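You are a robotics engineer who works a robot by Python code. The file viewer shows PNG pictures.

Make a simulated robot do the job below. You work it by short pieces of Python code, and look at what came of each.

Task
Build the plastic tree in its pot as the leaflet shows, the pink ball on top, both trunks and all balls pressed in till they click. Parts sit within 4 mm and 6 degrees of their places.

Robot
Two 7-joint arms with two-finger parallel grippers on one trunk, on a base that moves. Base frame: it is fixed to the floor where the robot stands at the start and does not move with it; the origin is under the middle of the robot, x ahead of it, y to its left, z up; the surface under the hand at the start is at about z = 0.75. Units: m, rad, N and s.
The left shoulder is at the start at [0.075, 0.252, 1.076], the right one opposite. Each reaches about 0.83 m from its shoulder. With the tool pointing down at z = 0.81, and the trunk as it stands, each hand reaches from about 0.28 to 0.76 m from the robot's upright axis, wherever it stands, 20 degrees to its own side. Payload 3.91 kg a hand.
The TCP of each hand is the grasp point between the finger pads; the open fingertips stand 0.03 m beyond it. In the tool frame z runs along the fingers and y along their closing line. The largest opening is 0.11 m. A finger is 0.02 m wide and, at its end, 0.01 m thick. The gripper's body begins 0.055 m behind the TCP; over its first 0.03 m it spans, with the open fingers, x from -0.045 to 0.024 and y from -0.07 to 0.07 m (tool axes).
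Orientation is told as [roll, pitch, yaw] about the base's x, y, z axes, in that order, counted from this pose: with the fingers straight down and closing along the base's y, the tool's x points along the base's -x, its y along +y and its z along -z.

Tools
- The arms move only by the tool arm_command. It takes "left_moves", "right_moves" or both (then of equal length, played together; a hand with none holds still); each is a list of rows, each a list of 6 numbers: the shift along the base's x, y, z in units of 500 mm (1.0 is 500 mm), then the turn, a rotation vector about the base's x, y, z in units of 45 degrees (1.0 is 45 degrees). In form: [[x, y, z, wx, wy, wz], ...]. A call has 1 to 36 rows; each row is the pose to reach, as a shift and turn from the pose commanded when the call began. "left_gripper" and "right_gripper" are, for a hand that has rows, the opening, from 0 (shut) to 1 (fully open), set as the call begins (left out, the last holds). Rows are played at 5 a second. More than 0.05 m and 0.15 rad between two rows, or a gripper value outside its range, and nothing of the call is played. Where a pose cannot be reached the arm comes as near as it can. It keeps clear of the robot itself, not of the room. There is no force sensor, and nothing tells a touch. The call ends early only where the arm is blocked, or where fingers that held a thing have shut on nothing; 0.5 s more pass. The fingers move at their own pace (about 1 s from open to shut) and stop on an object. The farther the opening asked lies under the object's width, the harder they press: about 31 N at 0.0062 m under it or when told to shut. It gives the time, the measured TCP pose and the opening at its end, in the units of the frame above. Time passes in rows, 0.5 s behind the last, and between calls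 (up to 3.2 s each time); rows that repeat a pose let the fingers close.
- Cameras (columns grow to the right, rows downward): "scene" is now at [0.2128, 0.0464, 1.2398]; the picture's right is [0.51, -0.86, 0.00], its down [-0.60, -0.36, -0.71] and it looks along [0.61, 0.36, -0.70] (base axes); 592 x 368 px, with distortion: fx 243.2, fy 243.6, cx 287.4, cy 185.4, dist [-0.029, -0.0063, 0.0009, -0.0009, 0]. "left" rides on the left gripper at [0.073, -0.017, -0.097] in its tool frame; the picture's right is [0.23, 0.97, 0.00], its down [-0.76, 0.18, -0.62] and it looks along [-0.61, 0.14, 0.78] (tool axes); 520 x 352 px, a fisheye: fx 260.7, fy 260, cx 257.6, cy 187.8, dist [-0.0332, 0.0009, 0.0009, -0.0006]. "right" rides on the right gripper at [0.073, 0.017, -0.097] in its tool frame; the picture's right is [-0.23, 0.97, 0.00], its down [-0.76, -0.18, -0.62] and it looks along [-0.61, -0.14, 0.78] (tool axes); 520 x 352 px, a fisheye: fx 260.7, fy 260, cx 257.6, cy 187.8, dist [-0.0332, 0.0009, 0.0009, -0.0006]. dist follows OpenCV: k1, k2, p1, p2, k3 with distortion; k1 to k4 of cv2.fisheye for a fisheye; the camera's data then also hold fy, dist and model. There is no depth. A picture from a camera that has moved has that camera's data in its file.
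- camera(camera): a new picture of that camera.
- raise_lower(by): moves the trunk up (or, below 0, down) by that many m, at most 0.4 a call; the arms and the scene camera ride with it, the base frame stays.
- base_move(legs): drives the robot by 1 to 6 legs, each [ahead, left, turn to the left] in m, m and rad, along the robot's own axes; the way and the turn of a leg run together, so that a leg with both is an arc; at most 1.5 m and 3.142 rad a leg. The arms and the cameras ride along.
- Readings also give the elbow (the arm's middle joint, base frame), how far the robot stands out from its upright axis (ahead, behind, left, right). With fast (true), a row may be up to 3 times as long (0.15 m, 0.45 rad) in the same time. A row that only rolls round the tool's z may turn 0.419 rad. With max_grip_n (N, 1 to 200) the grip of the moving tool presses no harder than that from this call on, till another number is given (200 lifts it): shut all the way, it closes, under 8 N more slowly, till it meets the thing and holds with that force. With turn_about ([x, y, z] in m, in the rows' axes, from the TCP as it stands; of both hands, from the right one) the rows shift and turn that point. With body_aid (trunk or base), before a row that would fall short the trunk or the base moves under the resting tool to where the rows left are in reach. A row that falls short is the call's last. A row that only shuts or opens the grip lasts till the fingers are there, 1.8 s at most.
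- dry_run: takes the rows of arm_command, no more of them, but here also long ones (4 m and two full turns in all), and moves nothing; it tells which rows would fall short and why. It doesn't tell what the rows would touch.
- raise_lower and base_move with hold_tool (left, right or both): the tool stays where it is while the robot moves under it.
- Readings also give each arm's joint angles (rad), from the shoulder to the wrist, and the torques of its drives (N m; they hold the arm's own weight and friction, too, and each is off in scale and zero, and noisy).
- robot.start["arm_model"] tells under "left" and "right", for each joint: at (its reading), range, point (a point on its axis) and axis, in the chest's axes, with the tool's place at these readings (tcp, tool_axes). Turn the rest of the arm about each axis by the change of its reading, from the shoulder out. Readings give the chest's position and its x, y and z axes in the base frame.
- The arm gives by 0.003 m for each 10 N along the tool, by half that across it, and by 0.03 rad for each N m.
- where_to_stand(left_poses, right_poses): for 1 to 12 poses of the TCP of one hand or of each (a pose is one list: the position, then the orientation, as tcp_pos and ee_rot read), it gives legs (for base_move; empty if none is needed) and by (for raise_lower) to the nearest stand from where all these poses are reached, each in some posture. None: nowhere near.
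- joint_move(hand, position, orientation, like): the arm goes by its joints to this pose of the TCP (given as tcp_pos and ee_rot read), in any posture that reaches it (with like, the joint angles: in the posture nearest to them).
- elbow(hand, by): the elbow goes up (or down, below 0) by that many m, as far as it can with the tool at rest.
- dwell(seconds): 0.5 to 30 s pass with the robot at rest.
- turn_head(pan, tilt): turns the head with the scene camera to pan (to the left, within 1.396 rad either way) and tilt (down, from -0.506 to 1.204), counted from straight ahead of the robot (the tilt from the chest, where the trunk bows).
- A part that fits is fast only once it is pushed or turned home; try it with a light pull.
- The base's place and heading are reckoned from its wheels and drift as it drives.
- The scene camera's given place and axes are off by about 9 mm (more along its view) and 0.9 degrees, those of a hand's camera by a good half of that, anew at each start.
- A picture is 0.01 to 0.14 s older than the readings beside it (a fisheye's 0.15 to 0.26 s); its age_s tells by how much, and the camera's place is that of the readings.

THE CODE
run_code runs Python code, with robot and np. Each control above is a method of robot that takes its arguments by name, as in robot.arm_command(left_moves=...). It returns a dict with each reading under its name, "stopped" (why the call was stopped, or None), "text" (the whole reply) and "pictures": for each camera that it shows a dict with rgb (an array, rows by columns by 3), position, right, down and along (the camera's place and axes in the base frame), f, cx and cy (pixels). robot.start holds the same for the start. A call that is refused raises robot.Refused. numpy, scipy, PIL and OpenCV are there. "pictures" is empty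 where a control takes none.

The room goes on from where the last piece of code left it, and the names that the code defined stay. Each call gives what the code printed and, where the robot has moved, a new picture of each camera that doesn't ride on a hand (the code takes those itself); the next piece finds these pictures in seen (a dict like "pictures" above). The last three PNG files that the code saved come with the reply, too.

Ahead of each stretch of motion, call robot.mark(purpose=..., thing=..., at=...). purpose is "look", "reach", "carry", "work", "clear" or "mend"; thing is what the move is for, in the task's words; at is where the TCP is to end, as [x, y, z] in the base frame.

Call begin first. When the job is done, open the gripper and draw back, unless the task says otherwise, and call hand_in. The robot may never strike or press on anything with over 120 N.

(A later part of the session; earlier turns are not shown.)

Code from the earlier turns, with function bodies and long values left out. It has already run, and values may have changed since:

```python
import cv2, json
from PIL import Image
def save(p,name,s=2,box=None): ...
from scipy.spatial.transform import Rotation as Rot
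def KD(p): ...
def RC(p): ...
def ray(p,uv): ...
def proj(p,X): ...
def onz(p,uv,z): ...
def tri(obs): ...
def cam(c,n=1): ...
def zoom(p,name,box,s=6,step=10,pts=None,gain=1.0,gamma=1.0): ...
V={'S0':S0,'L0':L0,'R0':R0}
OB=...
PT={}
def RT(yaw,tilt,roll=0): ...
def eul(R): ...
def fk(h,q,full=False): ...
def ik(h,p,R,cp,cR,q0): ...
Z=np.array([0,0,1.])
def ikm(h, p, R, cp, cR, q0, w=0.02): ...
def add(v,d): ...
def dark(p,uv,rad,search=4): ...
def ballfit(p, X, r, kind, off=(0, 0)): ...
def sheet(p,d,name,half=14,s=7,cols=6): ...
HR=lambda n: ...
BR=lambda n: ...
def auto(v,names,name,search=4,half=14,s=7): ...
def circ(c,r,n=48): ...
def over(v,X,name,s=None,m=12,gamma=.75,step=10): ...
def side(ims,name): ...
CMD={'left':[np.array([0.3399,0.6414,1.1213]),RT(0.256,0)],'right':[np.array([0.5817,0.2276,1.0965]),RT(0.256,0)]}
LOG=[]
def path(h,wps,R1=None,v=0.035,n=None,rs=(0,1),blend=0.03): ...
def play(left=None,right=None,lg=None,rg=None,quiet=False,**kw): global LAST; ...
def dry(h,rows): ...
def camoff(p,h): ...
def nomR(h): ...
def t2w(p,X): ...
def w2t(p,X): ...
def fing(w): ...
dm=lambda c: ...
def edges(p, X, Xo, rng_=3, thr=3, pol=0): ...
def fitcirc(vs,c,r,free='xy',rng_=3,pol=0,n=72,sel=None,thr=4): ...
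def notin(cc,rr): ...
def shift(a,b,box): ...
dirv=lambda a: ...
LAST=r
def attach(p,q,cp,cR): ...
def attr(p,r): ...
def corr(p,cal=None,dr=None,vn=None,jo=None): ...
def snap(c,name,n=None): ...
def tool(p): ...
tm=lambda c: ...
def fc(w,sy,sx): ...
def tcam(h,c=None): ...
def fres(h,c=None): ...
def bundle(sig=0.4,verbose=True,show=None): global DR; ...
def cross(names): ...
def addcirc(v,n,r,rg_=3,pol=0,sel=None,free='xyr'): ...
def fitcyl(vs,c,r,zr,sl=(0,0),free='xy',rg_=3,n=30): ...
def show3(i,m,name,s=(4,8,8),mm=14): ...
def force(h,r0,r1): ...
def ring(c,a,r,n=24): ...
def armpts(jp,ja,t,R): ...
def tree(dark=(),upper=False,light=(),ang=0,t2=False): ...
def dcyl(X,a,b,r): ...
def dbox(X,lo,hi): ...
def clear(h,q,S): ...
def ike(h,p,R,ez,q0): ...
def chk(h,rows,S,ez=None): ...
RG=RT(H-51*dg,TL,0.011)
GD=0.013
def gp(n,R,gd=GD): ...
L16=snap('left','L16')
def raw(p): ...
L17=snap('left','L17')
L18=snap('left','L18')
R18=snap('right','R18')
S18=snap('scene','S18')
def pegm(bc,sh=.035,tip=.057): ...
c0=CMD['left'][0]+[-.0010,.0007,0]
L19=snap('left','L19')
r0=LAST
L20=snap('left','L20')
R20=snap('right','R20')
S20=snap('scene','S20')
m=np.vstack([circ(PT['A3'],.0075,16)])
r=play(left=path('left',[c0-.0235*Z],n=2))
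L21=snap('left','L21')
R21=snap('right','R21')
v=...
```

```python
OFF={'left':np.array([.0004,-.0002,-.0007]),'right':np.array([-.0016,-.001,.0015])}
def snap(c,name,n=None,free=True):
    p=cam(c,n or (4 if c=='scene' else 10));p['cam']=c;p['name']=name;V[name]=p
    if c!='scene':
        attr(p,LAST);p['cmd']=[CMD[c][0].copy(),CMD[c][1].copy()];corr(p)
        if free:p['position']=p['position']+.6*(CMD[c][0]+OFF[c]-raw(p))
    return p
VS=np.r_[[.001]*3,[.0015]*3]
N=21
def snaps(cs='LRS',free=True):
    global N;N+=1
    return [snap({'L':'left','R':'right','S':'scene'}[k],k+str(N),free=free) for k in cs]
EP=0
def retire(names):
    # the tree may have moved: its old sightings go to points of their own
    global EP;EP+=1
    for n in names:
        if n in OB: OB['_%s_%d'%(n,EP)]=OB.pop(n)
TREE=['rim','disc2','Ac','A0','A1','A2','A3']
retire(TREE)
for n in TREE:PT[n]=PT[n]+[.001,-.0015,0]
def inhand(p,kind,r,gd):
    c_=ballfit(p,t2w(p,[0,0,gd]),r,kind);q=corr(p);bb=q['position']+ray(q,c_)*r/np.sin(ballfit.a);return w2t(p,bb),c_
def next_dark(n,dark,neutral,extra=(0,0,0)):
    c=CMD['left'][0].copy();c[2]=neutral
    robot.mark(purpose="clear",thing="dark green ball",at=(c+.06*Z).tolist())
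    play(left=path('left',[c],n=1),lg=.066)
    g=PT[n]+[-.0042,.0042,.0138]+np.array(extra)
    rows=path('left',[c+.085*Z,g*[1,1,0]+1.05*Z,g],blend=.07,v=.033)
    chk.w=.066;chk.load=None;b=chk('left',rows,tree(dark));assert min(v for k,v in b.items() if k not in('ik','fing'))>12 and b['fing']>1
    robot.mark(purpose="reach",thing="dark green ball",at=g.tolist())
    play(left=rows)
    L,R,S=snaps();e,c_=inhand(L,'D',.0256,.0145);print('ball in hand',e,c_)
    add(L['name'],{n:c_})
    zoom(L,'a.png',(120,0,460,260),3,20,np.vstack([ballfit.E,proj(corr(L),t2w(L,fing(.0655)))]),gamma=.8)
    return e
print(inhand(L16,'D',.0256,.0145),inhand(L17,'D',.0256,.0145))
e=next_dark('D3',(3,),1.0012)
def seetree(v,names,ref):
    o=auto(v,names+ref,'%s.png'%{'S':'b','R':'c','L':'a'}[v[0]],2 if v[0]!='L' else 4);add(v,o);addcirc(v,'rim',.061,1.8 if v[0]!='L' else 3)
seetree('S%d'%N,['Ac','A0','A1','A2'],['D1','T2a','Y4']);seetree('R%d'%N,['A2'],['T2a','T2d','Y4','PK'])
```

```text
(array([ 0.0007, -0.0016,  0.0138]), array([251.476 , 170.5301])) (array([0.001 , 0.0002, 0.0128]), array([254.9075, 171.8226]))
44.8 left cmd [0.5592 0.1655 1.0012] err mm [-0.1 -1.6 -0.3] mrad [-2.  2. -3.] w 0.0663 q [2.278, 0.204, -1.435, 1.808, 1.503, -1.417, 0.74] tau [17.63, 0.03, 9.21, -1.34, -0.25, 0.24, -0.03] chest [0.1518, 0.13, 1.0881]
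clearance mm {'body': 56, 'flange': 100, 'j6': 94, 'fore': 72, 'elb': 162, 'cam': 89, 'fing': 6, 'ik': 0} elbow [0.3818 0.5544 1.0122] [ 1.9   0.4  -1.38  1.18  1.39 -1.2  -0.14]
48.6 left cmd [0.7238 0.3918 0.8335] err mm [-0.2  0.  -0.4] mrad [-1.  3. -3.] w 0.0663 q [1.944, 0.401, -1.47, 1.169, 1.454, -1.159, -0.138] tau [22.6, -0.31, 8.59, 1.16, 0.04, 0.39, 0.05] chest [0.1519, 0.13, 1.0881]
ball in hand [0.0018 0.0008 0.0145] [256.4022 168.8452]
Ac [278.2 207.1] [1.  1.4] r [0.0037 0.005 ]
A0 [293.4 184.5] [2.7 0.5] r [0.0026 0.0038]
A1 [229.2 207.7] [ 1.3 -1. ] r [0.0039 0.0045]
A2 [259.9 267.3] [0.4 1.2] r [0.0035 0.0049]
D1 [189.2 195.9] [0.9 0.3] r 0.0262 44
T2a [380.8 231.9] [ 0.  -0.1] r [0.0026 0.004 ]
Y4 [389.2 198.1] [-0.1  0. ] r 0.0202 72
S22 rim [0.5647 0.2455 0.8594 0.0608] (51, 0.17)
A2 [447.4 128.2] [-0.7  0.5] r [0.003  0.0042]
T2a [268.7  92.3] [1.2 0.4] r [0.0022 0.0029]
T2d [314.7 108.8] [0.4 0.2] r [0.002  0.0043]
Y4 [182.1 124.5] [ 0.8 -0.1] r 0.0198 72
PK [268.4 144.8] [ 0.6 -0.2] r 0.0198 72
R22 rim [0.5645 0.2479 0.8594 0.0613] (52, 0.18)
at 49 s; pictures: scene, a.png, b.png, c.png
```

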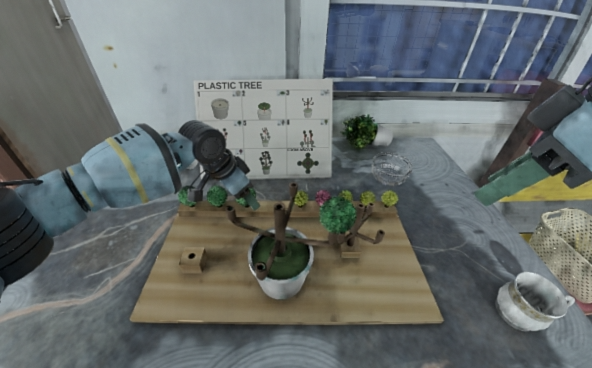

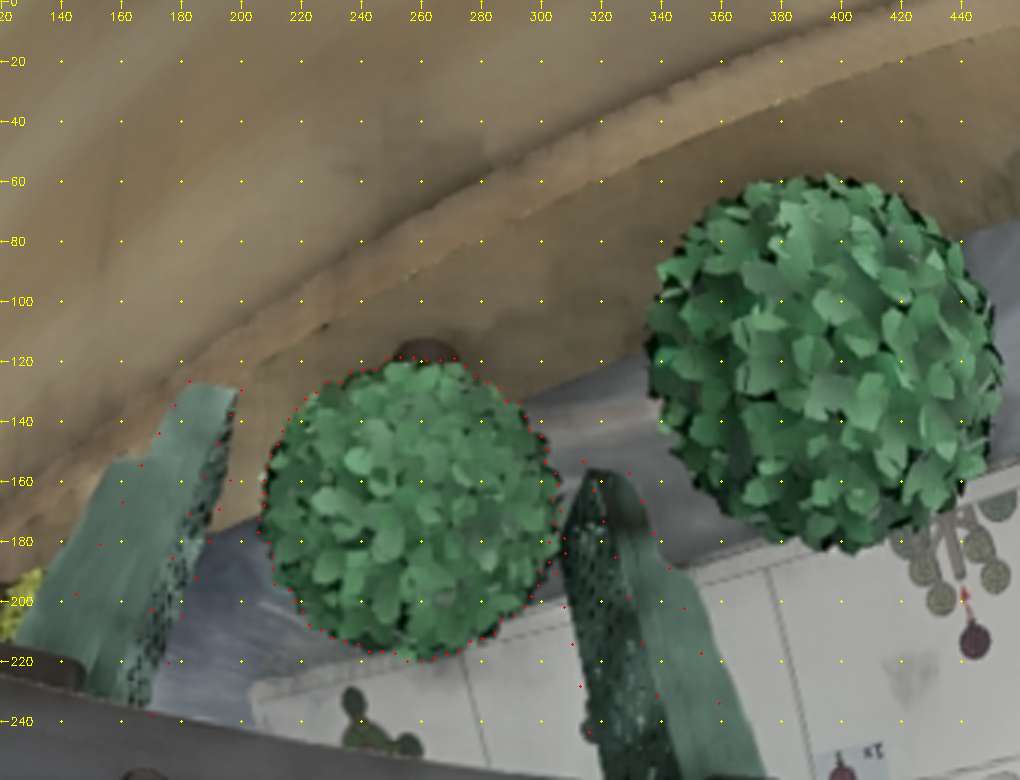

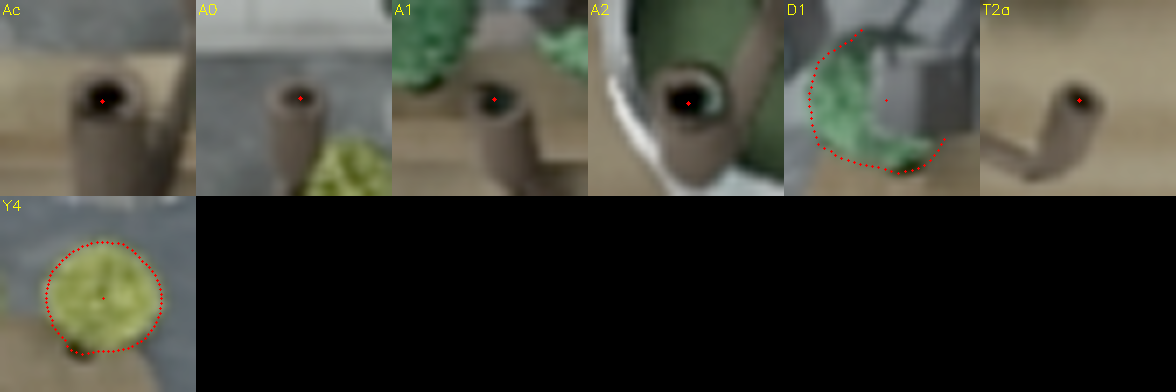

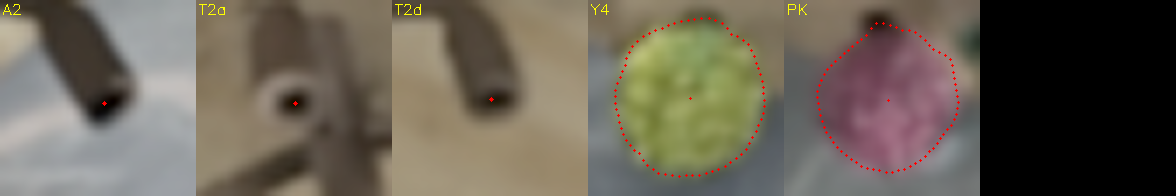

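```python
OB['D1'].pop('S22')
bundle(show=['rim','A2'])
for n,z in (('A0',.951),('A1',.951),('A2',.951),('Ac',.9812)):PT[n]=onz(corr(V['S22']),OB[n]['S22'],z);print(n,PT[n])
AX=PT['rim']*[1,1,0]
def carry_dark(cup,dark,lnames,snames,rnames):
    global EB,LG
    play(left=np.zeros((1,6)),lg=0);assert LAST['left_width']>.04
    LG,=snaps('L');EB,_=inhand(LG,'D',.0256,.0145);print('in hand',EB)
    c=CMD['left'][0];hv=PT[cup]+[-.0046,.0042,.0795]-RG@(EB-[.001,.0002,.013])
    robot.mark(purpose="carry",thing="dark green ball",at=(hv-.03*Z).tolist())
    rows=path('left',[c*[1,1,0]+1.085*Z,hv*[1,1,0]+1.085*Z,hv],blend=.06,v=.034)
    chk.w=.05;chk.load=[np.r_[0,0,GD,.026],np.r_[np.array([0,0,GD])+RG.T@(-.054*Z),.004]]
    b=chk('left',rows[:-2],tree(dark));assert min(v for k,v in b.items() if k!='ik')>5
    play(left=rows)
    L,R,S=snaps()
    ims=[]
    for p,names in((L,lnames),(S,snames),(R,rnames)):
        v=p['name'];add(v,auto(v,names,'t.png',2 if v[0]!='L' else 5));ims.append(np.array(Image.open('t.png')))
        if v[0]!='L':addcirc(v,'rim',.061,1.8)
    Image.fromarray(np.vstack(ims)).save('b.png')
    bundle(show=[cup])
    eb,_=inhand(L,'D',.0256,.0145);bc=t2w(L,(eb+EB)/2+[-.0003,-.0002,.0005]);print('in hand',eb,'offset mm',(bc-PT[cup])*1e3)
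    m=np.vstack([circ(PT[cup],.0075,16),pegm(bc)])
    side([over(p['name'],m,None,s_,10,.6) for p,s_ in((L,12),(R,14),(S,16))],'a.png')
    return bc-PT[cup]
d=carry_dark('A0',(3,),['A0','Y1','PK'],['A0','A2','D1','T2a'],['A2','T2a','Y4','PK'])
```

```text
scene [ 0.0085 -0.001  -0.0056  0.0072  0.0192  0.0187] 0.0
left [ 0.0013 -0.0017 -0.0015  0.0051  0.0045 -0.0054] [-0.6 -0.4  0.8  1.4  4.3  5.5  1.8]
right [-0.      0.0001  0.0003  0.0081 -0.0018  0.0006] [-3.5  2.7 -0.2 -3.1  0.4  2.5 -1.6]
L22 [-0.4  0.1  0.  -0.  -0.1 -0. ]
R22 [-0.6 -0.2 -0.8 -0.4 -0.1 -1.2]
S22 [-0.1 -0.5  0.3 -0.1  0.2  0.7]
A2 [0.4775 0.2476 0.9503] S22(-0.1,-0.5) R22(0.2,-0.5)
rim [0.5645 0.2455 0.8605] S22(0.0,0.1) R22(-0.0,0.1)
A0 [0.6542 0.244  0.951 ]
A1 [0.5682 0.3351 0.951 ]
A2 [0.4765 0.247  0.951 ]
Ac [0.563  0.246  0.9812]
49.7 left cmd [0.7238 0.3918 0.8335] err mm [-1.8  1.  -0.5] mrad [-1.  2. -3.] w 0.0503 q [1.944, 0.403, -1.47, 1.171, 1.454, -1.159, -0.136] tau [22.31, -0.34, 8.41, 0.76, 0.15, 0.33, 0.0] chest [0.1519, 0.13, 1.0881]
in hand [ 0.0025 -0.0004  0.0132]
clearance mm {'body': 80, 'flange': 103, 'j6': 100, 'fore': 81, 'elb': 171, 'cam': 93, 'fing': 74, 'load': 38, 'ik': 0} elbow [0.4035 0.5137 1.1435] [ 2.3   0.26 -1.34  1.45  1.58 -1.51  0.32]
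52.8 left cmd [0.651  0.2479 1.0312] err mm [-0.6  0.1  0.9] mrad [-1.  2. -3.] w 0.0503 q [2.269, 0.276, -1.384, 1.484, 1.564, -1.452, 0.337] tau [20.29, -0.15, 9.37, -1.22, -0.07, 0.3, -0.05] chest [0.1526, 0.1294, 1.0893]
A0 [264.2  87. ] [-0.3 -1.7] r [0.0035 0.0051]
Y1 [308.2  86.8] [0.1 0.1] r 0.0194 72
PK [274. 104.] [ 0.9 -0.1] r 0.0193 60
A0 [293.1 184.8] [-0.3  0.2] r [0.003  0.0037]
A2 [260.3 266.8] [ 0.3 -0.2] r [0.0044 0.0049]
D1 [188.4 195.9] [0.  0.1] r 0.0251 72
T2a [379.8 232.8] [-0.8  0.7] r [0.002  0.0046]
S24 rim [0.5636 0.2456 0.8605 0.0609] (54, 0.23)
A2 [447.9 128.3] [-0.3  1.2] r [0.002  0.0048]
T2a [268.6  92.5] [0.7 0.6] r [0.0026 0.0033]
Y4 [182.  124.3] [ 0.5 -0.2] r 0.0195 72
PK [268.6 145. ] [0.7 0.1] r 0.0196 72
R24 rim [0.5645 0.2468 0.8605 0.0612] (58, 0.22)
scene [ 0.0084 -0.0012 -0.0055  0.0071  0.0191  0.0182] 0.0
left [ 0.0013 -0.0016 -0.0015  0.0053  0.0045 -0.0056] [-0.5 -0.5  1.   1.3  4.4  5.1  2. ]
right [ 0.      0.0002  0.0003  0.0083 -0.0021  0.0004] [-3.5  2.5  0.1 -2.8  0.2  2.4 -1.6]
L24 [-0.4  0.4 -0.   0.3 -0.2 -0.1]
R24 [-0.5 -0.4 -0.3 -0.2 -0.3 -1. ]
S24 [ 0.1 -0.5 -0.4  0.2  0.4 -0.5]
A0 [0.6523 0.2442 0.9524] S22(-0.2,0.1) L24(-0.1,0.3) S24(-0.0,0.2)
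in hand [ 0.0041 -0.0003  0.012 ] offset mm [ 0.2376 -0.4051 66.8306]
at 53 s; pictures: scene, t.png, b.png, a.png
```

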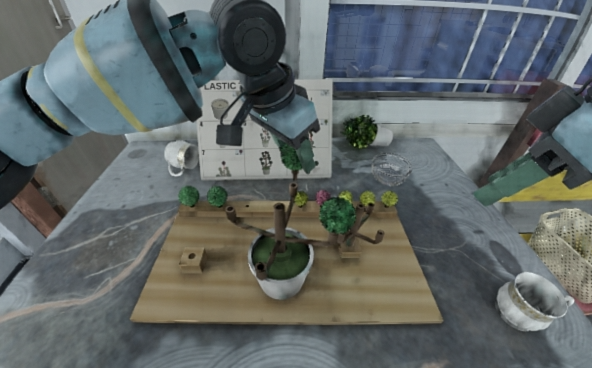

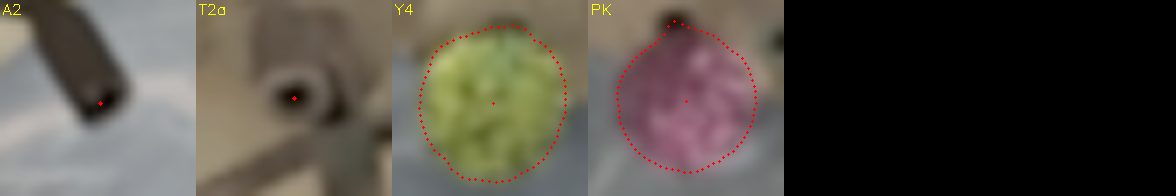

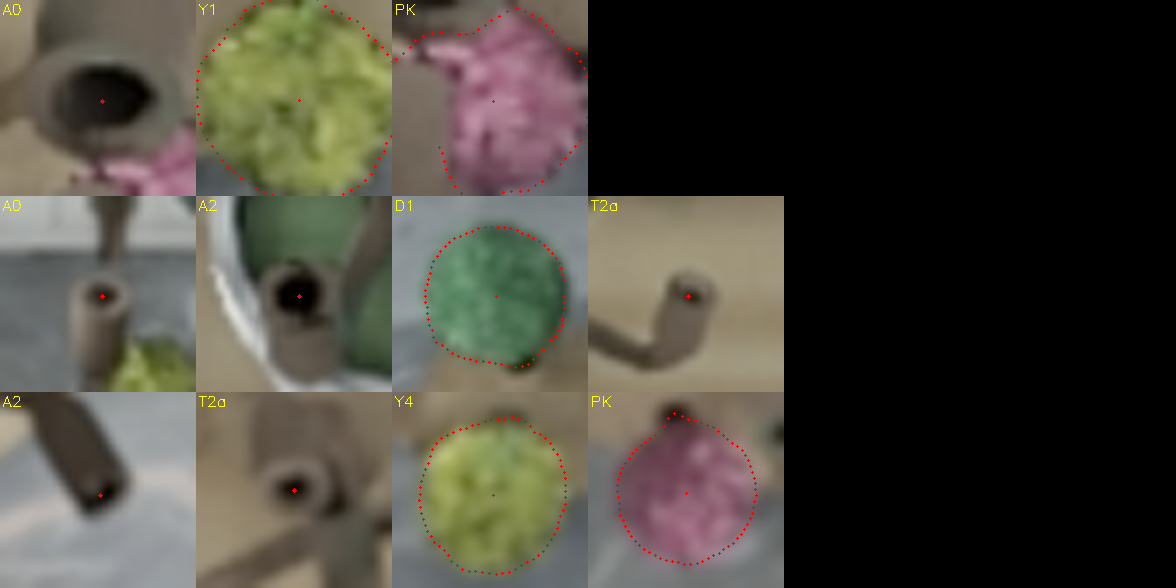

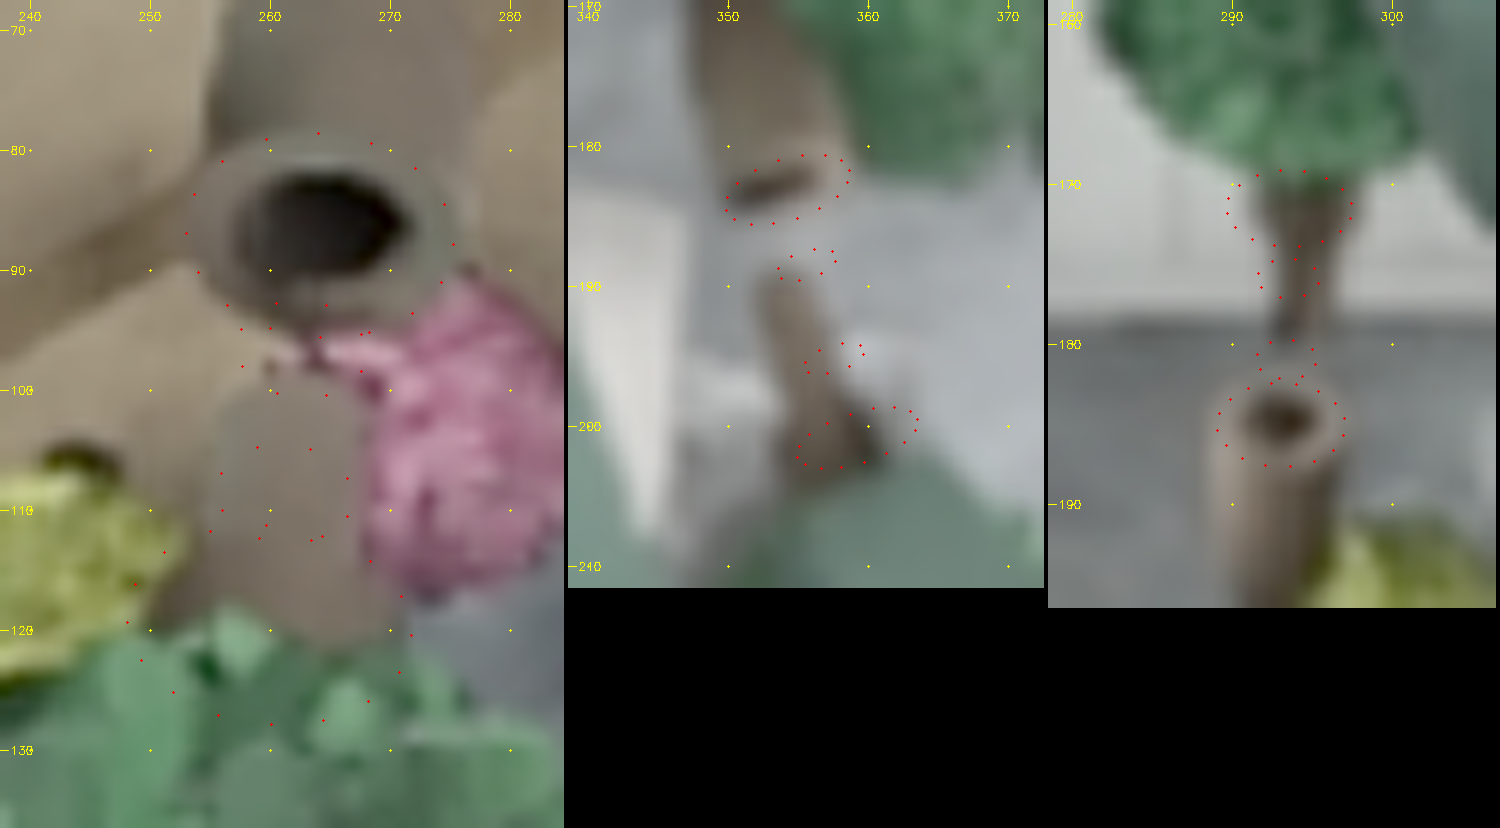

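```python
def rect(v,c,zr=(-.028,.042),w=.018,res=.0001):
    # picture resampled on the upright plane through c that faces the camera
    q=corr(V[v]);d=(c-q['position'])*[1,1,0];d/=np.linalg.norm(d);n=np.array([d[1],-d[0],0])
    s=np.arange(-w,w+1e-9,res);z=np.arange(zr[1],zr[0],-res);X=c+s[None,:,None]*n+z[:,None,None]*Z
    uv=proj(q,X.reshape(-1,3)).reshape(len(z),len(s),2).astype(np.float32)
    return cv2.remap(V[v]['rgb'].astype(np.float32),uv[...,0],uv[...,1],cv2.INTER_CUBIC),s,z,n,np.linalg.norm(c-q['position'])/q['f']
def lat(im,s,z,z0,z1,r,px):
    pr=im[(z>z0)&(z<z1)].mean(0);k=max(2,int(px/2/1e-4));g=np.linalg.norm(np.roll(pr,-k,0)-np.roll(pr,k,0),axis=1);g[:k]=g[-k:]=0
    best=(-1,)
    for rr in np.arange(r-.0005,r+.00051,.0001):
        cs=np.arange(-.005,.00501,.0001);a=np.interp(cs-rr,s,g);b=np.interp(cs+rr,s,g);sc=np.sqrt(a*b);i=sc.argmax()
        if sc[i]>best[0]:best=(sc[i],cs[i],rr,a[i],b[i])
    return best
def align(vs,c,pegz,rc=.0077,rp=.0037,cupz=(-.016,-.003),name='a.png',zr=(-.028,.042)):
    A=[];b=[];ims=[];out={}
    for v in vs:
        im,s,z,n,px=rect(v,c,zr);c1=lat(im,s,z,*cupz,rc,px);p1=lat(im,s,z,*pegz,rp,px)
        print(v,'n',n[:2],'cup %.1f r %.1f (%d,%d) peg %.1f r %.1f (%d,%d) diff %.1f mm'%(c1[1]*1e3,c1[2]*1e3,c1[3],c1[4],p1[1]*1e3,p1[2]*1e3,p1[3],p1[4],(p1[1]-c1[1])*1e3))
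        out[v]=[n[:2],p1[1]-c1[1],1/(px*.3+.0001)]
        im=np.ascontiguousarray((np.clip(im/255,0,1)**.6*255).astype(np.uint8));fx=lambda t:int((t-s[0])/1e-4);fz=lambda t:int((z[0]-t)/1e-4)
        for (z0,z1),f_ in((cupz,c1),(pegz,p1)):
            for sg in(-1,1):cv2.line(im,(fx(f_[1]+sg*f_[2]),fz(z0)),(fx(f_[1]+sg*f_[2]),fz(z1)),(255,0,0),1)
        for t in np.arange(-.02,zr[1],.01):cv2.putText(im,'%d'%round(t*1e3),(0,fz(t)+4),0,.4,(255,255,0),1);[cv2.circle(im,(fx(u),fz(t)),1,(255,255,0),-1) for u in(-.01,-.005,0,.005,.01)]
        ims.append(im)
    side(ims,name);align.out=out;return solve_al()
def solve_al(drop=(),**kw):
    o={k:list(v) for k,v in align.out.items() if k[0] not in drop}
    for k in o:
        if k[0] in kw:o[k][1]=kw[k[0]]*1e-3
    A=np.array([n*w for n,d,w in o.values()]);b=np.array([d*w for n,d,w in o.values()]);x=np.linalg.lstsq(A,b,rcond=None)[0]
    print('peg - socket mm',x*1e3,'resid',{k:round((n@x-d)*1e3,1) for k,(n,d,w) in o.items()});return np.r_[x,0]
align(['L18','R18','S18'],PT['_A3_1'],(.012,.02),name='b.png')
dd=align(['L24','R24','S24'],PT['A0'],(.017,.025))
```

```text
L18 n [-0.4676 -0.8839] cup -1.0 r 7.7 (15,17) peg 1.1 r 3.2 (7,22) diff 2.1 mm
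R18 n [ 0.9767 -0.2144] cup 0.0 r 7.9 (12,9) peg -5.0 r 3.2 (23,6) diff -5.0 mm
S18 n [-0.0164 -0.9999] cup 1.8 r 8.2 (37,9) peg 1.8 r 3.7 (60,52) diff 0.0 mm
peg - socket mm [-5.019   0.2318] resid {'L18': np.float64(0.0), 'R18': np.float64(0.0), 'S18': np.float64(-0.1)}
L24 n [-0.4687 -0.8834] cup 0.0 r 7.6 (12,43) peg -0.2 r 4.2 (27,6) diff -0.2 mm
R24 n [ 0.9207 -0.3903] cup -0.4 r 8.2 (27,36) peg 3.8 r 4.2 (60,62) diff 4.2 mm
S24 n [ 0.2276 -0.9738] cup -0.7 r 7.8 (34,32) peg 2.4 r 3.6 (93,83) diff 3.1 mm
peg - socket mm [ 3.9297 -1.9237] resid {'L24': np.float64(0.1), 'R24': np.float64(0.2), 'S24': np.float64(-0.3)}
at 53 s; pictures: b.png, a.png
```

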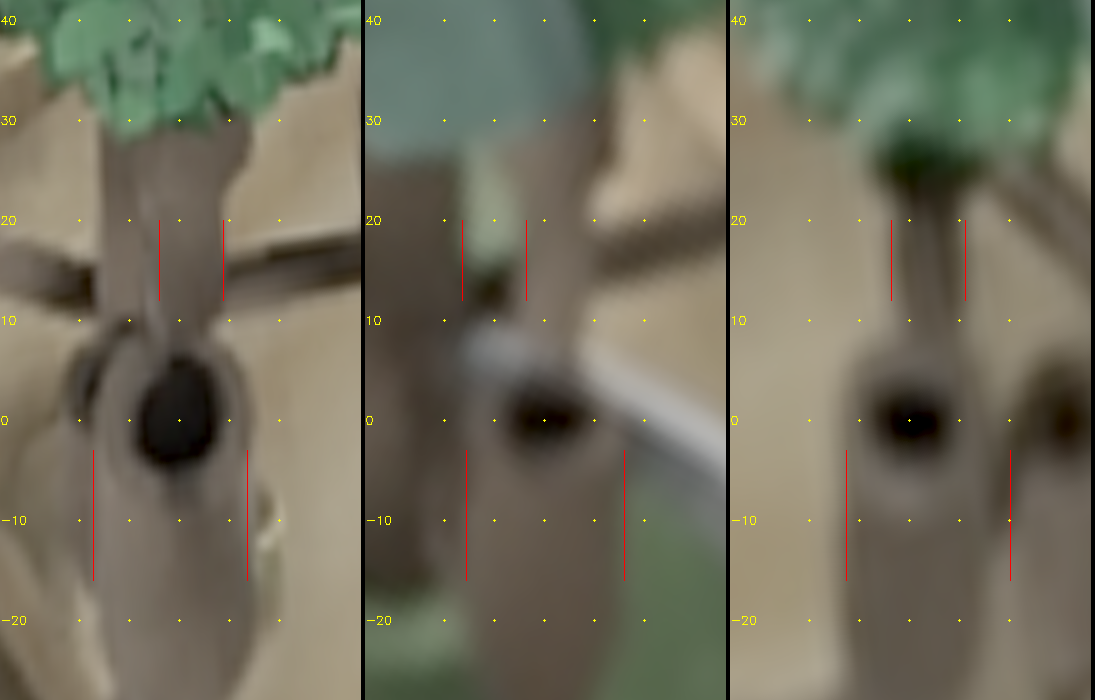

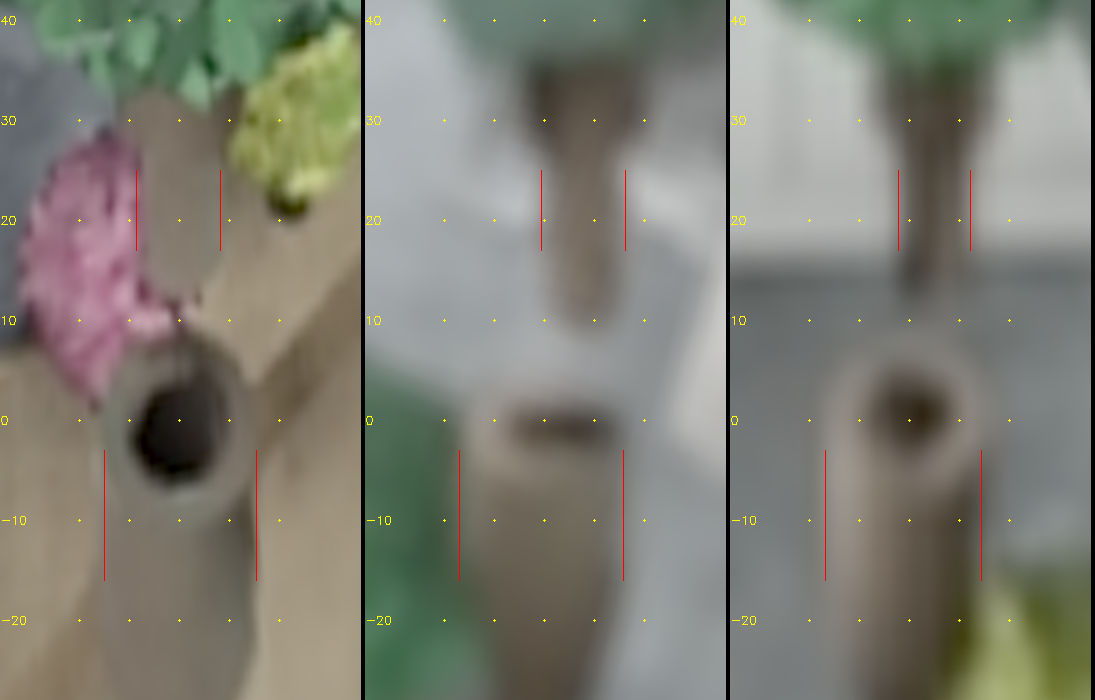

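```python
def seat(h,dd,gap,thing,over_=.0042,pull=.0028,box=(225,70,295,150),rest='RS'):
    global NEU
    k=h[0].upper();r0=LAST;c0=CMD[h][0]-dd;P0=V[k+str(N)]
    robot.mark(purpose="work",thing=thing,at=(c0-gap*Z).tolist())
    zs=np.r_[.001,.003,np.linspace(.003,gap+over_,8)[1:]]
    rows=np.array([np.r_[(c0-z*Z-CMD[h][0])/.5,0,0,0] for z in zs])
    r1=play(**{h:rows});F1=force(h,r0,r1);P1,=snaps(k,False);e1=r1[h+'_tcp_pos'][2]-CMD[h][0][2];print('press',F1,e1)
    ims=[zoom(p,None,box,7,10,gamma=.6) for p in(P0,P1)];side(ims,'a.png')
    if not(.002<e1<over_+.0035 and F1[2]>3): print('not as expected');return
    NEU=(r1[h+'_tcp_pos'][2]-.001+c0[2]-gap)/2
    r2=play(**{h:path(h,[np.r_[c0[:2],NEU+pull]],n=2)});print('pull',force(h,r0,r2));P2,=snaps(k,False)
    NEU=(r1[h+'_tcp_pos'][2]+2*r2[h+'_tcp_pos'][2])/3;print('neutral',NEU,'descent',c0[2]-NEU)
    side(ims+[zoom(P2,None,box,7,10,gamma=.6)],'a.png')
seat('left',np.array([.0037,-.0019,0]),.0305,"dark green ball")
```

```text
54.9 left cmd [0.6473 0.2498 0.9965] err mm [ 0.7 -0.1  5.6] mrad [-5. -8. -1.] w 0.0503 q [2.238, 0.304, -1.424, 1.539, 1.531, -1.395, 0.363] tau [13.78, -1.43, 5.04, 0.94, 1.23, -0.48, 0.03] chest [0.1527, 0.1288, 1.0852]
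press [ 4.5  2.4 11.7] 0.005592656810063712
55.5 left cmd [0.6473 0.2498 1.0037] err mm [ 0.9 -0.  -1.5] mrad [-3.  0. -1.] w 0.0503 q [2.238, 0.302, -1.421, 1.536, 1.536, -1.398, 0.361] tau [20.47, -1.24, 9.49, -0.43, 0.58, 0.02, -0.03] chest [0.1528, 0.1283, 1.0866]
pull [ 3.8  0.4 -0.5]
neutral 1.0021666666666667 descent 0.029040676523269582
at 56 s; pictures: scene, a.png
```

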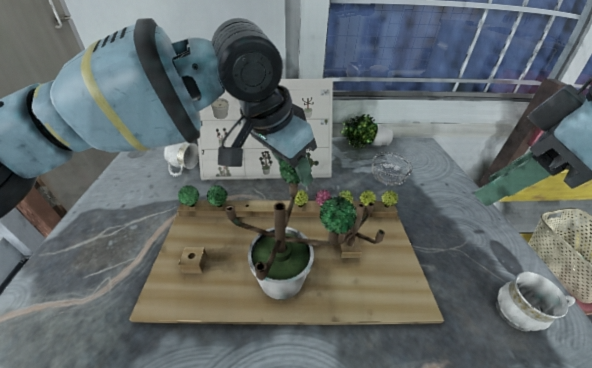

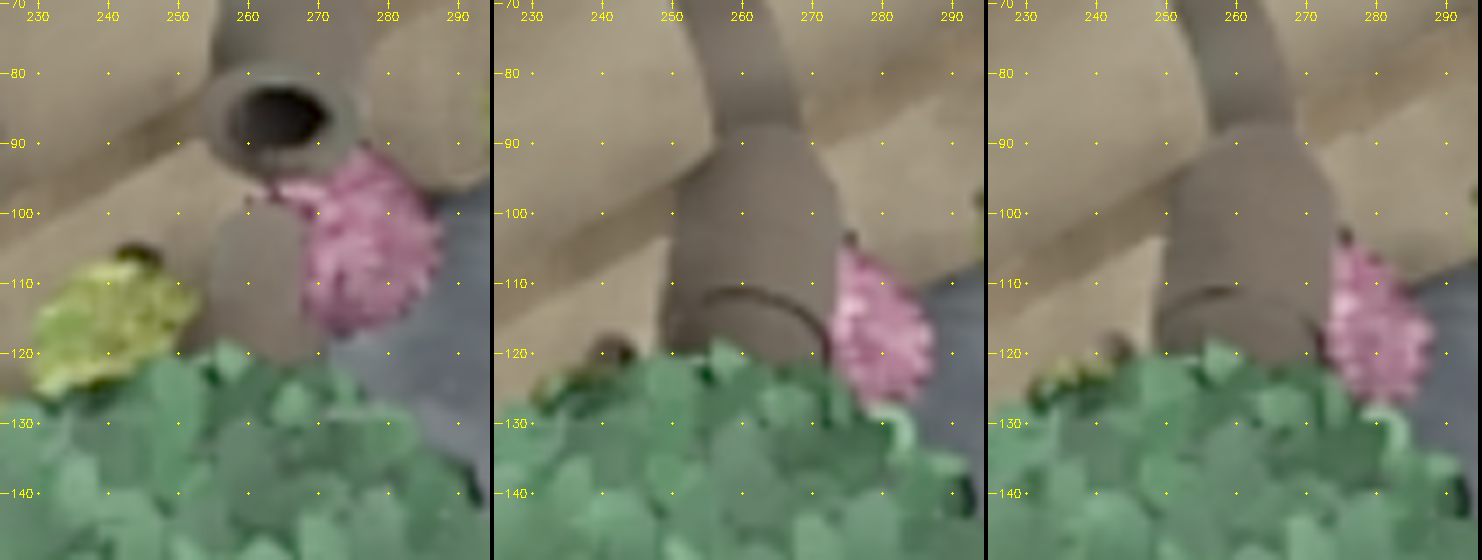

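```python
rb=LOG[-3][3];r=play(left=path('left',[CMD['left'][0]+.002*Z],n=1));F=force('left',rb,r);print(F)
Lp,=snaps('L',False);sh=shift(V['L25'],Lp,(245,60,275,108));print(sh)
zoom(Lp,'c.png',(225,70,295,150),7,10,gamma=.6)
assert r['left_tcp_pos'][2]-CMD['left'][0][2]<-.002 and abs(sh[0][1])<1
def seat(h,dd,gap,thing,over_=.0042,pull=.0032,box=(225,70,295,150),R1=None):
    global NEU
    k=h[0].upper();r0=LAST;c0=CMD[h][0]-dd;P0=V[k+str(N)]
    robot.mark(purpose="work",thing=thing,at=(c0-gap*Z).tolist())
    zs=np.r_[.001,.003,np.linspace(.003,gap+over_,8)[1:]];rv=np.zeros(3) if R1 is None else Rot.from_matrix(R1@CMD[h][1].T).as_rotvec()/(np.pi/4)
    rows=np.array([np.r_[(c0-z*Z-CMD[h][0])/.5,rv] for z in zs])
    r1=play(**{h:rows});F1=force(h,r0,r1);P1,=snaps(k,False);e1=r1[h+'_tcp_pos'][2]-CMD[h][0][2];print('press',F1,e1)
    ims=[zoom(p,None,box,7,10,gamma=.6) for p in(P0,P1)];side(ims,'a.png')
    if not(.002<e1<over_+.0035 and F1[2]>3): print('not as expected');return
    r2=play(**{h:path(h,[np.r_[c0[:2],r1[h+'_tcp_pos'][2]+pull]],n=2)});print('pull',force(h,r0,r2));P2,=snaps(k,False)
    NEU=(r1[h+'_tcp_pos'][2]+2*r2[h+'_tcp_pos'][2])/3;print('neutral',NEU,'descent',c0[2]-NEU)
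    side(ims+[zoom(P2,None,box,7,10,gamma=.6)],'a.png')
retire(TREE)
e=next_dark('D2',(3,0),1.002)
v='S%d'%N;seetree(v,['Ac','A1','A2'],['T2a','Y4']);v2='R%d'%N;add(v2,auto(v2,['T2a','T2d','Y4','PK'],None,2));addcirc(v2,'rim',.061,1.8)
bundle(show=['rim'])
for n,z in (('A1',.951),('A2',.951),('Ac',.9812)):PT[n]=onz(corr(V[v]),OB[n][v],z);print(n,PT[n])
AX=PT['rim']*[1,1,0]
```

```text
56.0 left cmd [0.6473 0.2498 1.0057] err mm [ 0.2 -1.1 -1.8] mrad [-2.  1. -2.] w 0.0503 q [2.239, 0.302, -1.421, 1.538, 1.538, -1.403, 0.361] tau [21.7, -0.21, 10.75, -0.77, -0.04, 0.28, 0.01] chest [0.1529, 0.1282, 1.0866]
[ 1.6 -0.5 -3.4]
(array([0.31, 0.49], dtype=float32), 0.9)
Traceback (most recent call last):
  File "code45", line 5, in <module>
    assert r['left_tcp_pos'][2]-CMD['left'][0][2]<-.002 and abs(sh[0][1])<1
           ^^^^^^^^^^^^^^^^^^^^^^^^^^^^^^^^^^^^^^^^^^^^^^^^^^^^^^^^^^^^^^^^
AssertionError
at 56 s; pictures: scene, c.png
```

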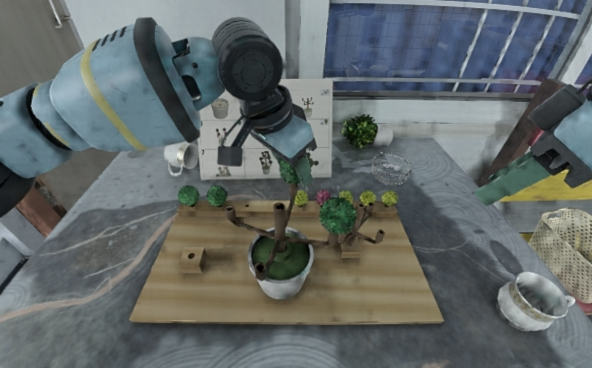

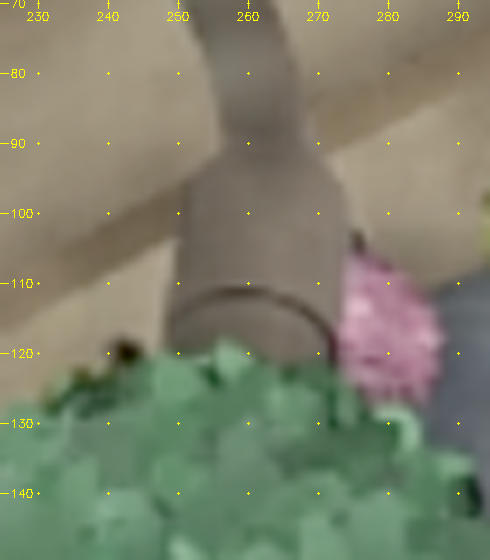

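```python
def seat(h,dd,gap,thing,over_=.0042,pull=.0035,box=(225,70,295,150),R1=None):
    global NEU
    k=h[0].upper();r0=LAST;c0=CMD[h][0]-dd;P0=V[k+str(N)]
    robot.mark(purpose="work",thing=thing,at=(c0-gap*Z).tolist())
    zs=np.r_[.001,.003,np.linspace(.003,gap+over_,8)[1:]];rv=np.zeros(3) if R1 is None else Rot.from_matrix(R1@CMD[h][1].T).as_rotvec()/(np.pi/4)
    rows=np.array([np.r_[(c0-z*Z-CMD[h][0])/.5,rv] for z in zs])
    r1=play(**{h:rows});F1=force(h,r0,r1);P1,=snaps(k,False);e1=r1[h+'_tcp_pos'][2]-CMD[h][0][2];print('press',F1,e1)
    ims=[zoom(p,None,box,7,10,gamma=.6) for p in(P0,P1)];side(ims,'a.png')
    if not(.002<e1<over_+.0035 and F1[2]>3): print('not as expected');return
    r2=play(**{h:path(h,[np.r_[c0[:2],r1[h+'_tcp_pos'][2]+pull]],n=2)});print('pull',force(h,r0,r2));P2,=snaps(k,False)
    NEU=(r1[h+'_tcp_pos'][2]+r2[h+'_tcp_pos'][2])/2;print('neutral',NEU,'descent',c0[2]-NEU)
    side(ims+[zoom(P2,None,box,7,10,gamma=.6)],'a.png')
retire(TREE)
e=next_dark('D2',(3,0),1.002)
def retree(names):
    global AX
    v='S%d'%N;seetree(v,names,['T2a','Y4']);v2='R%d'%N;add(v2,auto(v2,['T2a','T2d','Y4','PK'],None,2));addcirc(v2,'rim',.061,1.8)
    bundle(show=['rim'])
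    for n in names:PT[n]=onz(corr(V[v]),OB[n][v],.9812 if n=='Ac' else .951);print(n,PT[n])
    AX=PT['rim']*[1,1,0]
retree(['Ac','A1','A2'])
```

```text
56.8 left cmd [0.6473 0.2498 1.002 ] err mm [ 0.8 -0.  -0.5] mrad [-2.  1. -2.] w 0.0663 q [2.234, 0.3, -1.422, 1.538, 1.532, -1.401, 0.363] tau [19.9, -0.15, 9.41, -0.82, -0.11, 0.32, -0.04] chest [0.1526, 0.1283, 1.0867]
clearance mm {'body': 58, 'flange': 108, 'j6': 143, 'fore': 131, 'elb': 186, 'cam': 87, 'fing': 6, 'ik': 0} elbow [0.3509 0.5924 1.0042] [ 1.85  0.54 -1.3   1.22  1.39 -1.24 -0.26]
60.2 left cmd [0.7052 0.4636 0.8332] err mm [ 0.9 -0.1  0.3] mrad [-2.  2. -4.] w 0.0663 q [1.927, 0.55, -1.436, 1.211, 1.492, -1.171, -0.257] tau [21.73, 0.16, 8.61, 1.12, 0.06, 0.36, 0.05] chest [0.1526, 0.1282, 1.0866]
ball in hand [0.0028 0.001  0.0148] [257.2076 166.9644]
Ac [278.4 206.5] [ 0.  -0.1] r [0.0047 0.0048]
A1 [229.9 208.4] [0.7 1.2] r [0.0021 0.0047]
A2 [260.  266.9] [-0.1  0.8] r [0.0035 0.0046]
T2a [380.9 231.7] [ 0.1 -0.2] r [0.0025 0.0041]
Y4 [389. 198.] [-0.4 -0. ] r 0.0202 72
S28 rim [0.5644 0.2455 0.8604 0.0608] (60, 0.14)
T2a [268.8  92.3] [0.8 0.3] r [0.0023 0.003 ]
T2d [314.8 108.8] [0.2 0.2] r [0.0021 0.0043]
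Y4 [182.1 124.4] [ 0.6 -0.1] r 0.0201 72
PK [268.6 144.9] [ 0.6 -0. ] r 0.0201 72
R28 rim [0.5646 0.2464 0.8604 0.061 ] (50, 0.13)
scene [ 0.0083 -0.0012 -0.0055  0.007   0.0191  0.0182] 0.0
left [ 0.0013 -0.0017 -0.0015  0.0053  0.0045 -0.0057] [-0.3 -0.5  0.9  1.5  4.5  4.9  2.1]
right [ 0.      0.0002  0.0003  0.0085 -0.0022  0.0003] [-3.6  2.5  0.3 -2.7 -0.1  2.4 -1.7]
L28 [-0.3  0.3  0.  -0.1 -0.1 -0. ]
R28 [-0.5 -0.1 -0.4 -0.  -0.4 -0.4]
S28 [-0.   0.  -0.   0.   0.3  0.3]
rim [0.5647 0.2456 0.8602] S28(-0.0,-0.1) R28(0.0,-0.1)
Ac [0.5632 0.2459 0.9812]
A1 [0.5659 0.3327 0.951 ]
A2 [0.4763 0.2469 0.951 ]
at 60 s; pictures: scene, a.png, b.png
```

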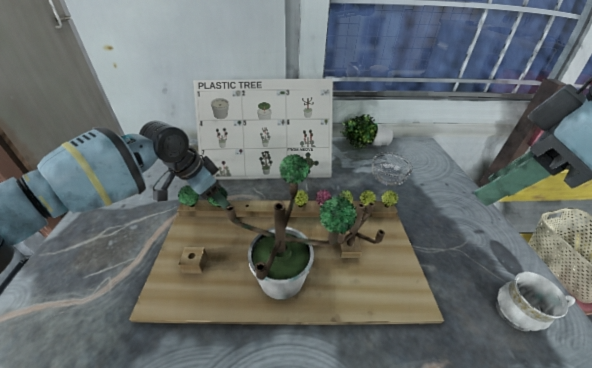

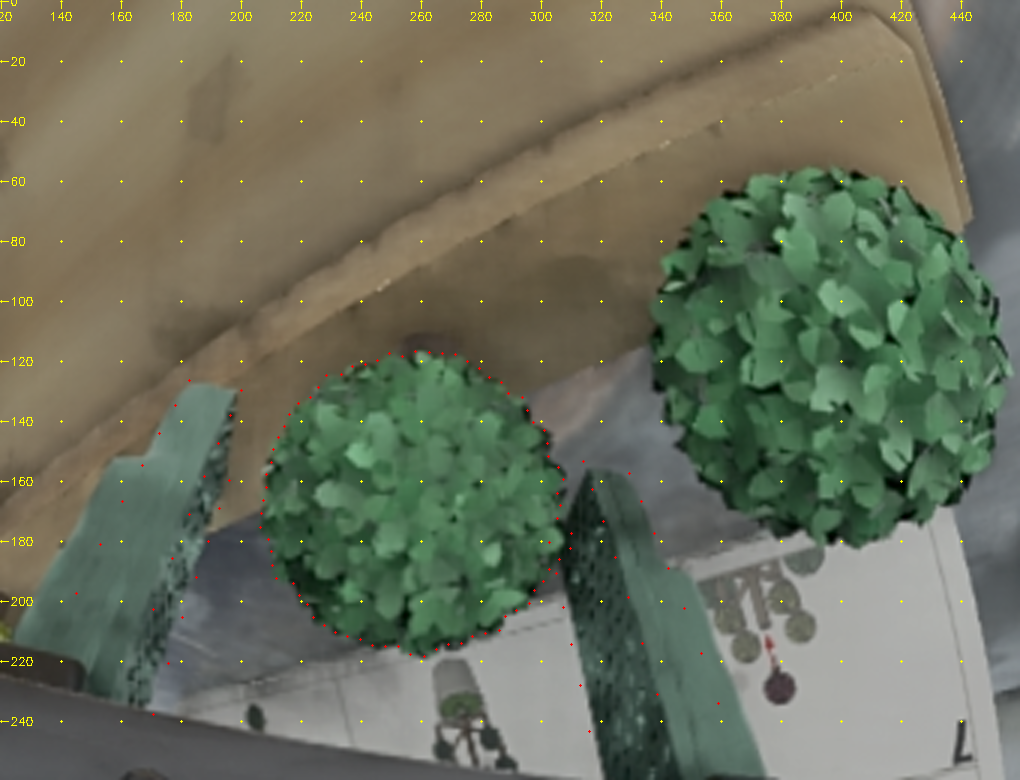

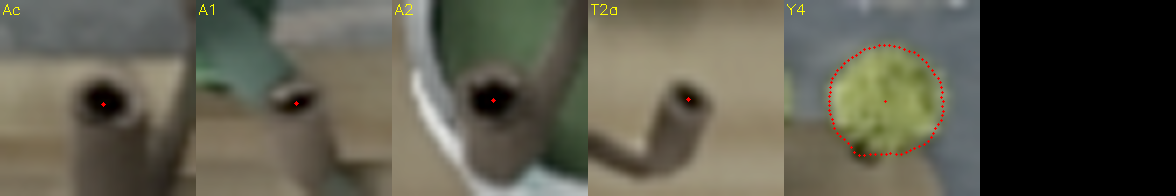

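```python
def carry_dark(cup,dark):
    global EB,LG
    play(left=np.zeros((1,6)),lg=0);assert LAST['left_width']>.04
    LG,=snaps('L');EB,_=inhand(LG,'D',.0256,.0145);print('in hand',EB)
    c=CMD['left'][0];hv=PT[cup]+[-.0042,.0045,.080]
    robot.mark(purpose="carry",thing="dark green ball",at=(hv-.029*Z).tolist())
    rows=path('left',[c*[1,1,0]+1.085*Z,hv*[1,1,0]+1.085*Z,hv],blend=.06,v=.034)
    chk.w=.05;chk.load=[np.r_[0,0,GD,.026],np.r_[np.array([0,0,GD])+RG.T@(-.054*Z),.004]]
    b=chk('left',rows[:-2],tree(dark));assert min(v for k,v in b.items() if k!='ik')>5
    play(left=rows)
    L,R,S=snaps()
    return align([p['name'] for p in(L,R,S)],PT[cup],(.013,.021))
dd=carry_dark('A2',(3,0))
```

```text
61.2 left cmd [0.7052 0.4636 0.8332] err mm [0.9 0.  0.3] mrad [-0.  1. -3.] w 0.0504 q [1.927, 0.55, -1.436, 1.213, 1.492, -1.171, -0.257] tau [21.78, -0.41, 8.78, 0.92, 0.21, 0.33, -0.02] chest [0.1526, 0.1282, 1.0866]
in hand [ 0.0031 -0.0004  0.0128]
clearance mm {'body': 121, 'flange': 142, 'j6': 144, 'fore': 136, 'elb': 223, 'cam': 155, 'fing': 70, 'load': 30, 'ik': 0} elbow [0.3695 0.5775 1.1215] [ 2.23  0.47 -1.15  2.17  1.63 -1.65  0.82]
65.4 left cmd [0.4721 0.2514 1.031 ] err mm [-1.6 -2.3  0.8] mrad [-0.  1. -3.] w 0.0504 q [2.34, 0.522, -1.337, 2.197, 1.644, -1.477, 0.826] tau [14.96, -0.34, 8.34, -2.61, -0.23, 0.25, -0.07] chest [0.1526, 0.1282, 1.087]
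L30 n [-0.4583 -0.8888] cup -0.9 r 8.2 (9,66) peg 0.5 r 4.1 (40,38) diff 1.4 mm
R30 n [0.9961 0.0882] cup 0.6 r 7.5 (76,74) peg -1.9 r 3.3 (76,73) diff -2.5 mm
S30 n [ 0.4529 -0.8916] cup 0.1 r 7.6 (95,15) peg -2.5 r 4.2 (38,22) diff -2.6 mm
peg - socket mm [-3.3095  0.433 ] resid {'L30': np.float64(-0.3), 'R30': np.float64(-0.8), 'S30': np.float64(0.7)}
at 65 s; pictures: scene, a.png
```

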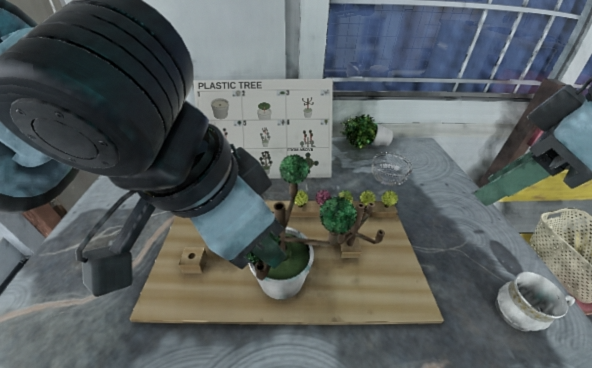

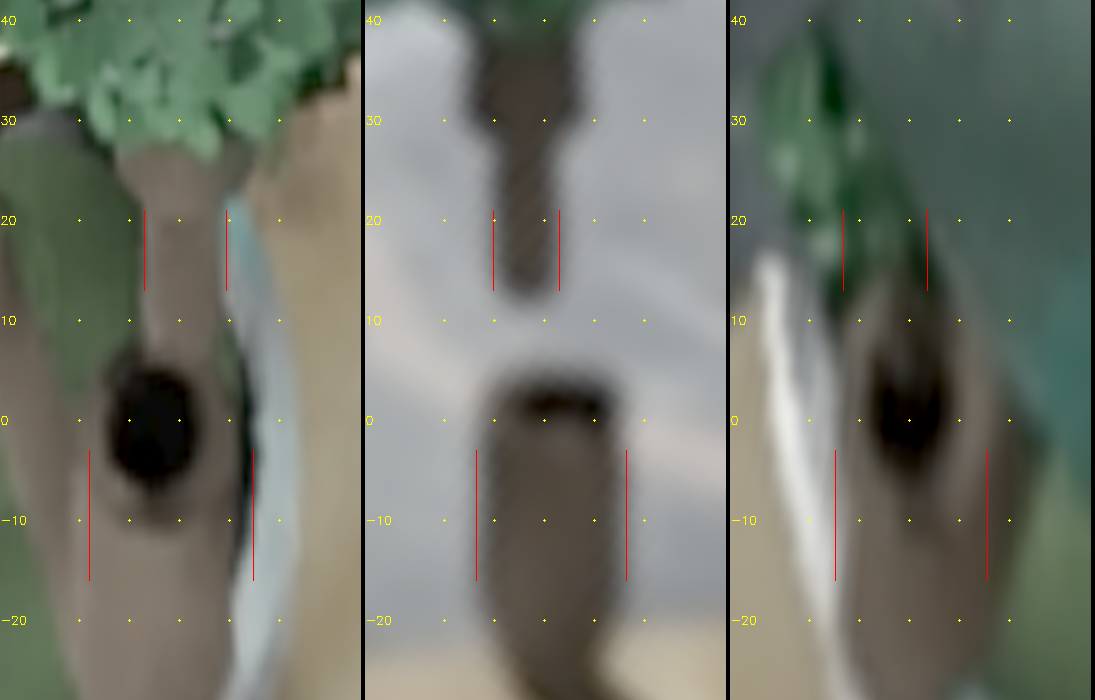

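```python
dd=solve_al(L=2.95,R=-2.6,S=0.7)
seat('left',dd,.029,"dark green ball",over_=.005)
```

```text
peg - socket mm [-2.448  -2.0491] resid {'L30': np.float64(-0.0), 'R30': np.float64(-0.0), 'S30': np.float64(0.0)}
67.7 left cmd [0.4746 0.2534 0.997 ] err mm [-1.9 -0.3  5. ] mrad [-8. -0. -3.] w 0.0504 q [2.309, 0.546, -1.395, 2.231, 1.578, -1.421, 0.831] tau [11.87, -1.22, 4.48, -1.96, 0.01, -0.39, -0.21] chest [0.1541, 0.128, 1.0836]
press [-1.6 -0.5 10.9] 0.0050000000000001155
68.6 left cmd [0.4746 0.2534 1.0055] err mm [ 0.8 -0.2 -1.7] mrad [-4.  7. -1.] w 0.0504 q [2.311, 0.541, -1.393, 2.22, 1.588, -1.428, 0.826] tau [17.82, -0.88, 10.7, -2.7, -0.67, 0.25, -0.15] chest [0.1536, 0.1289, 1.0848]
pull [ 0.6 -1.5 -7.4]
neutral 1.0029 descent 0.028100000000000014
at 69 s; pictures: scene, a.png
```

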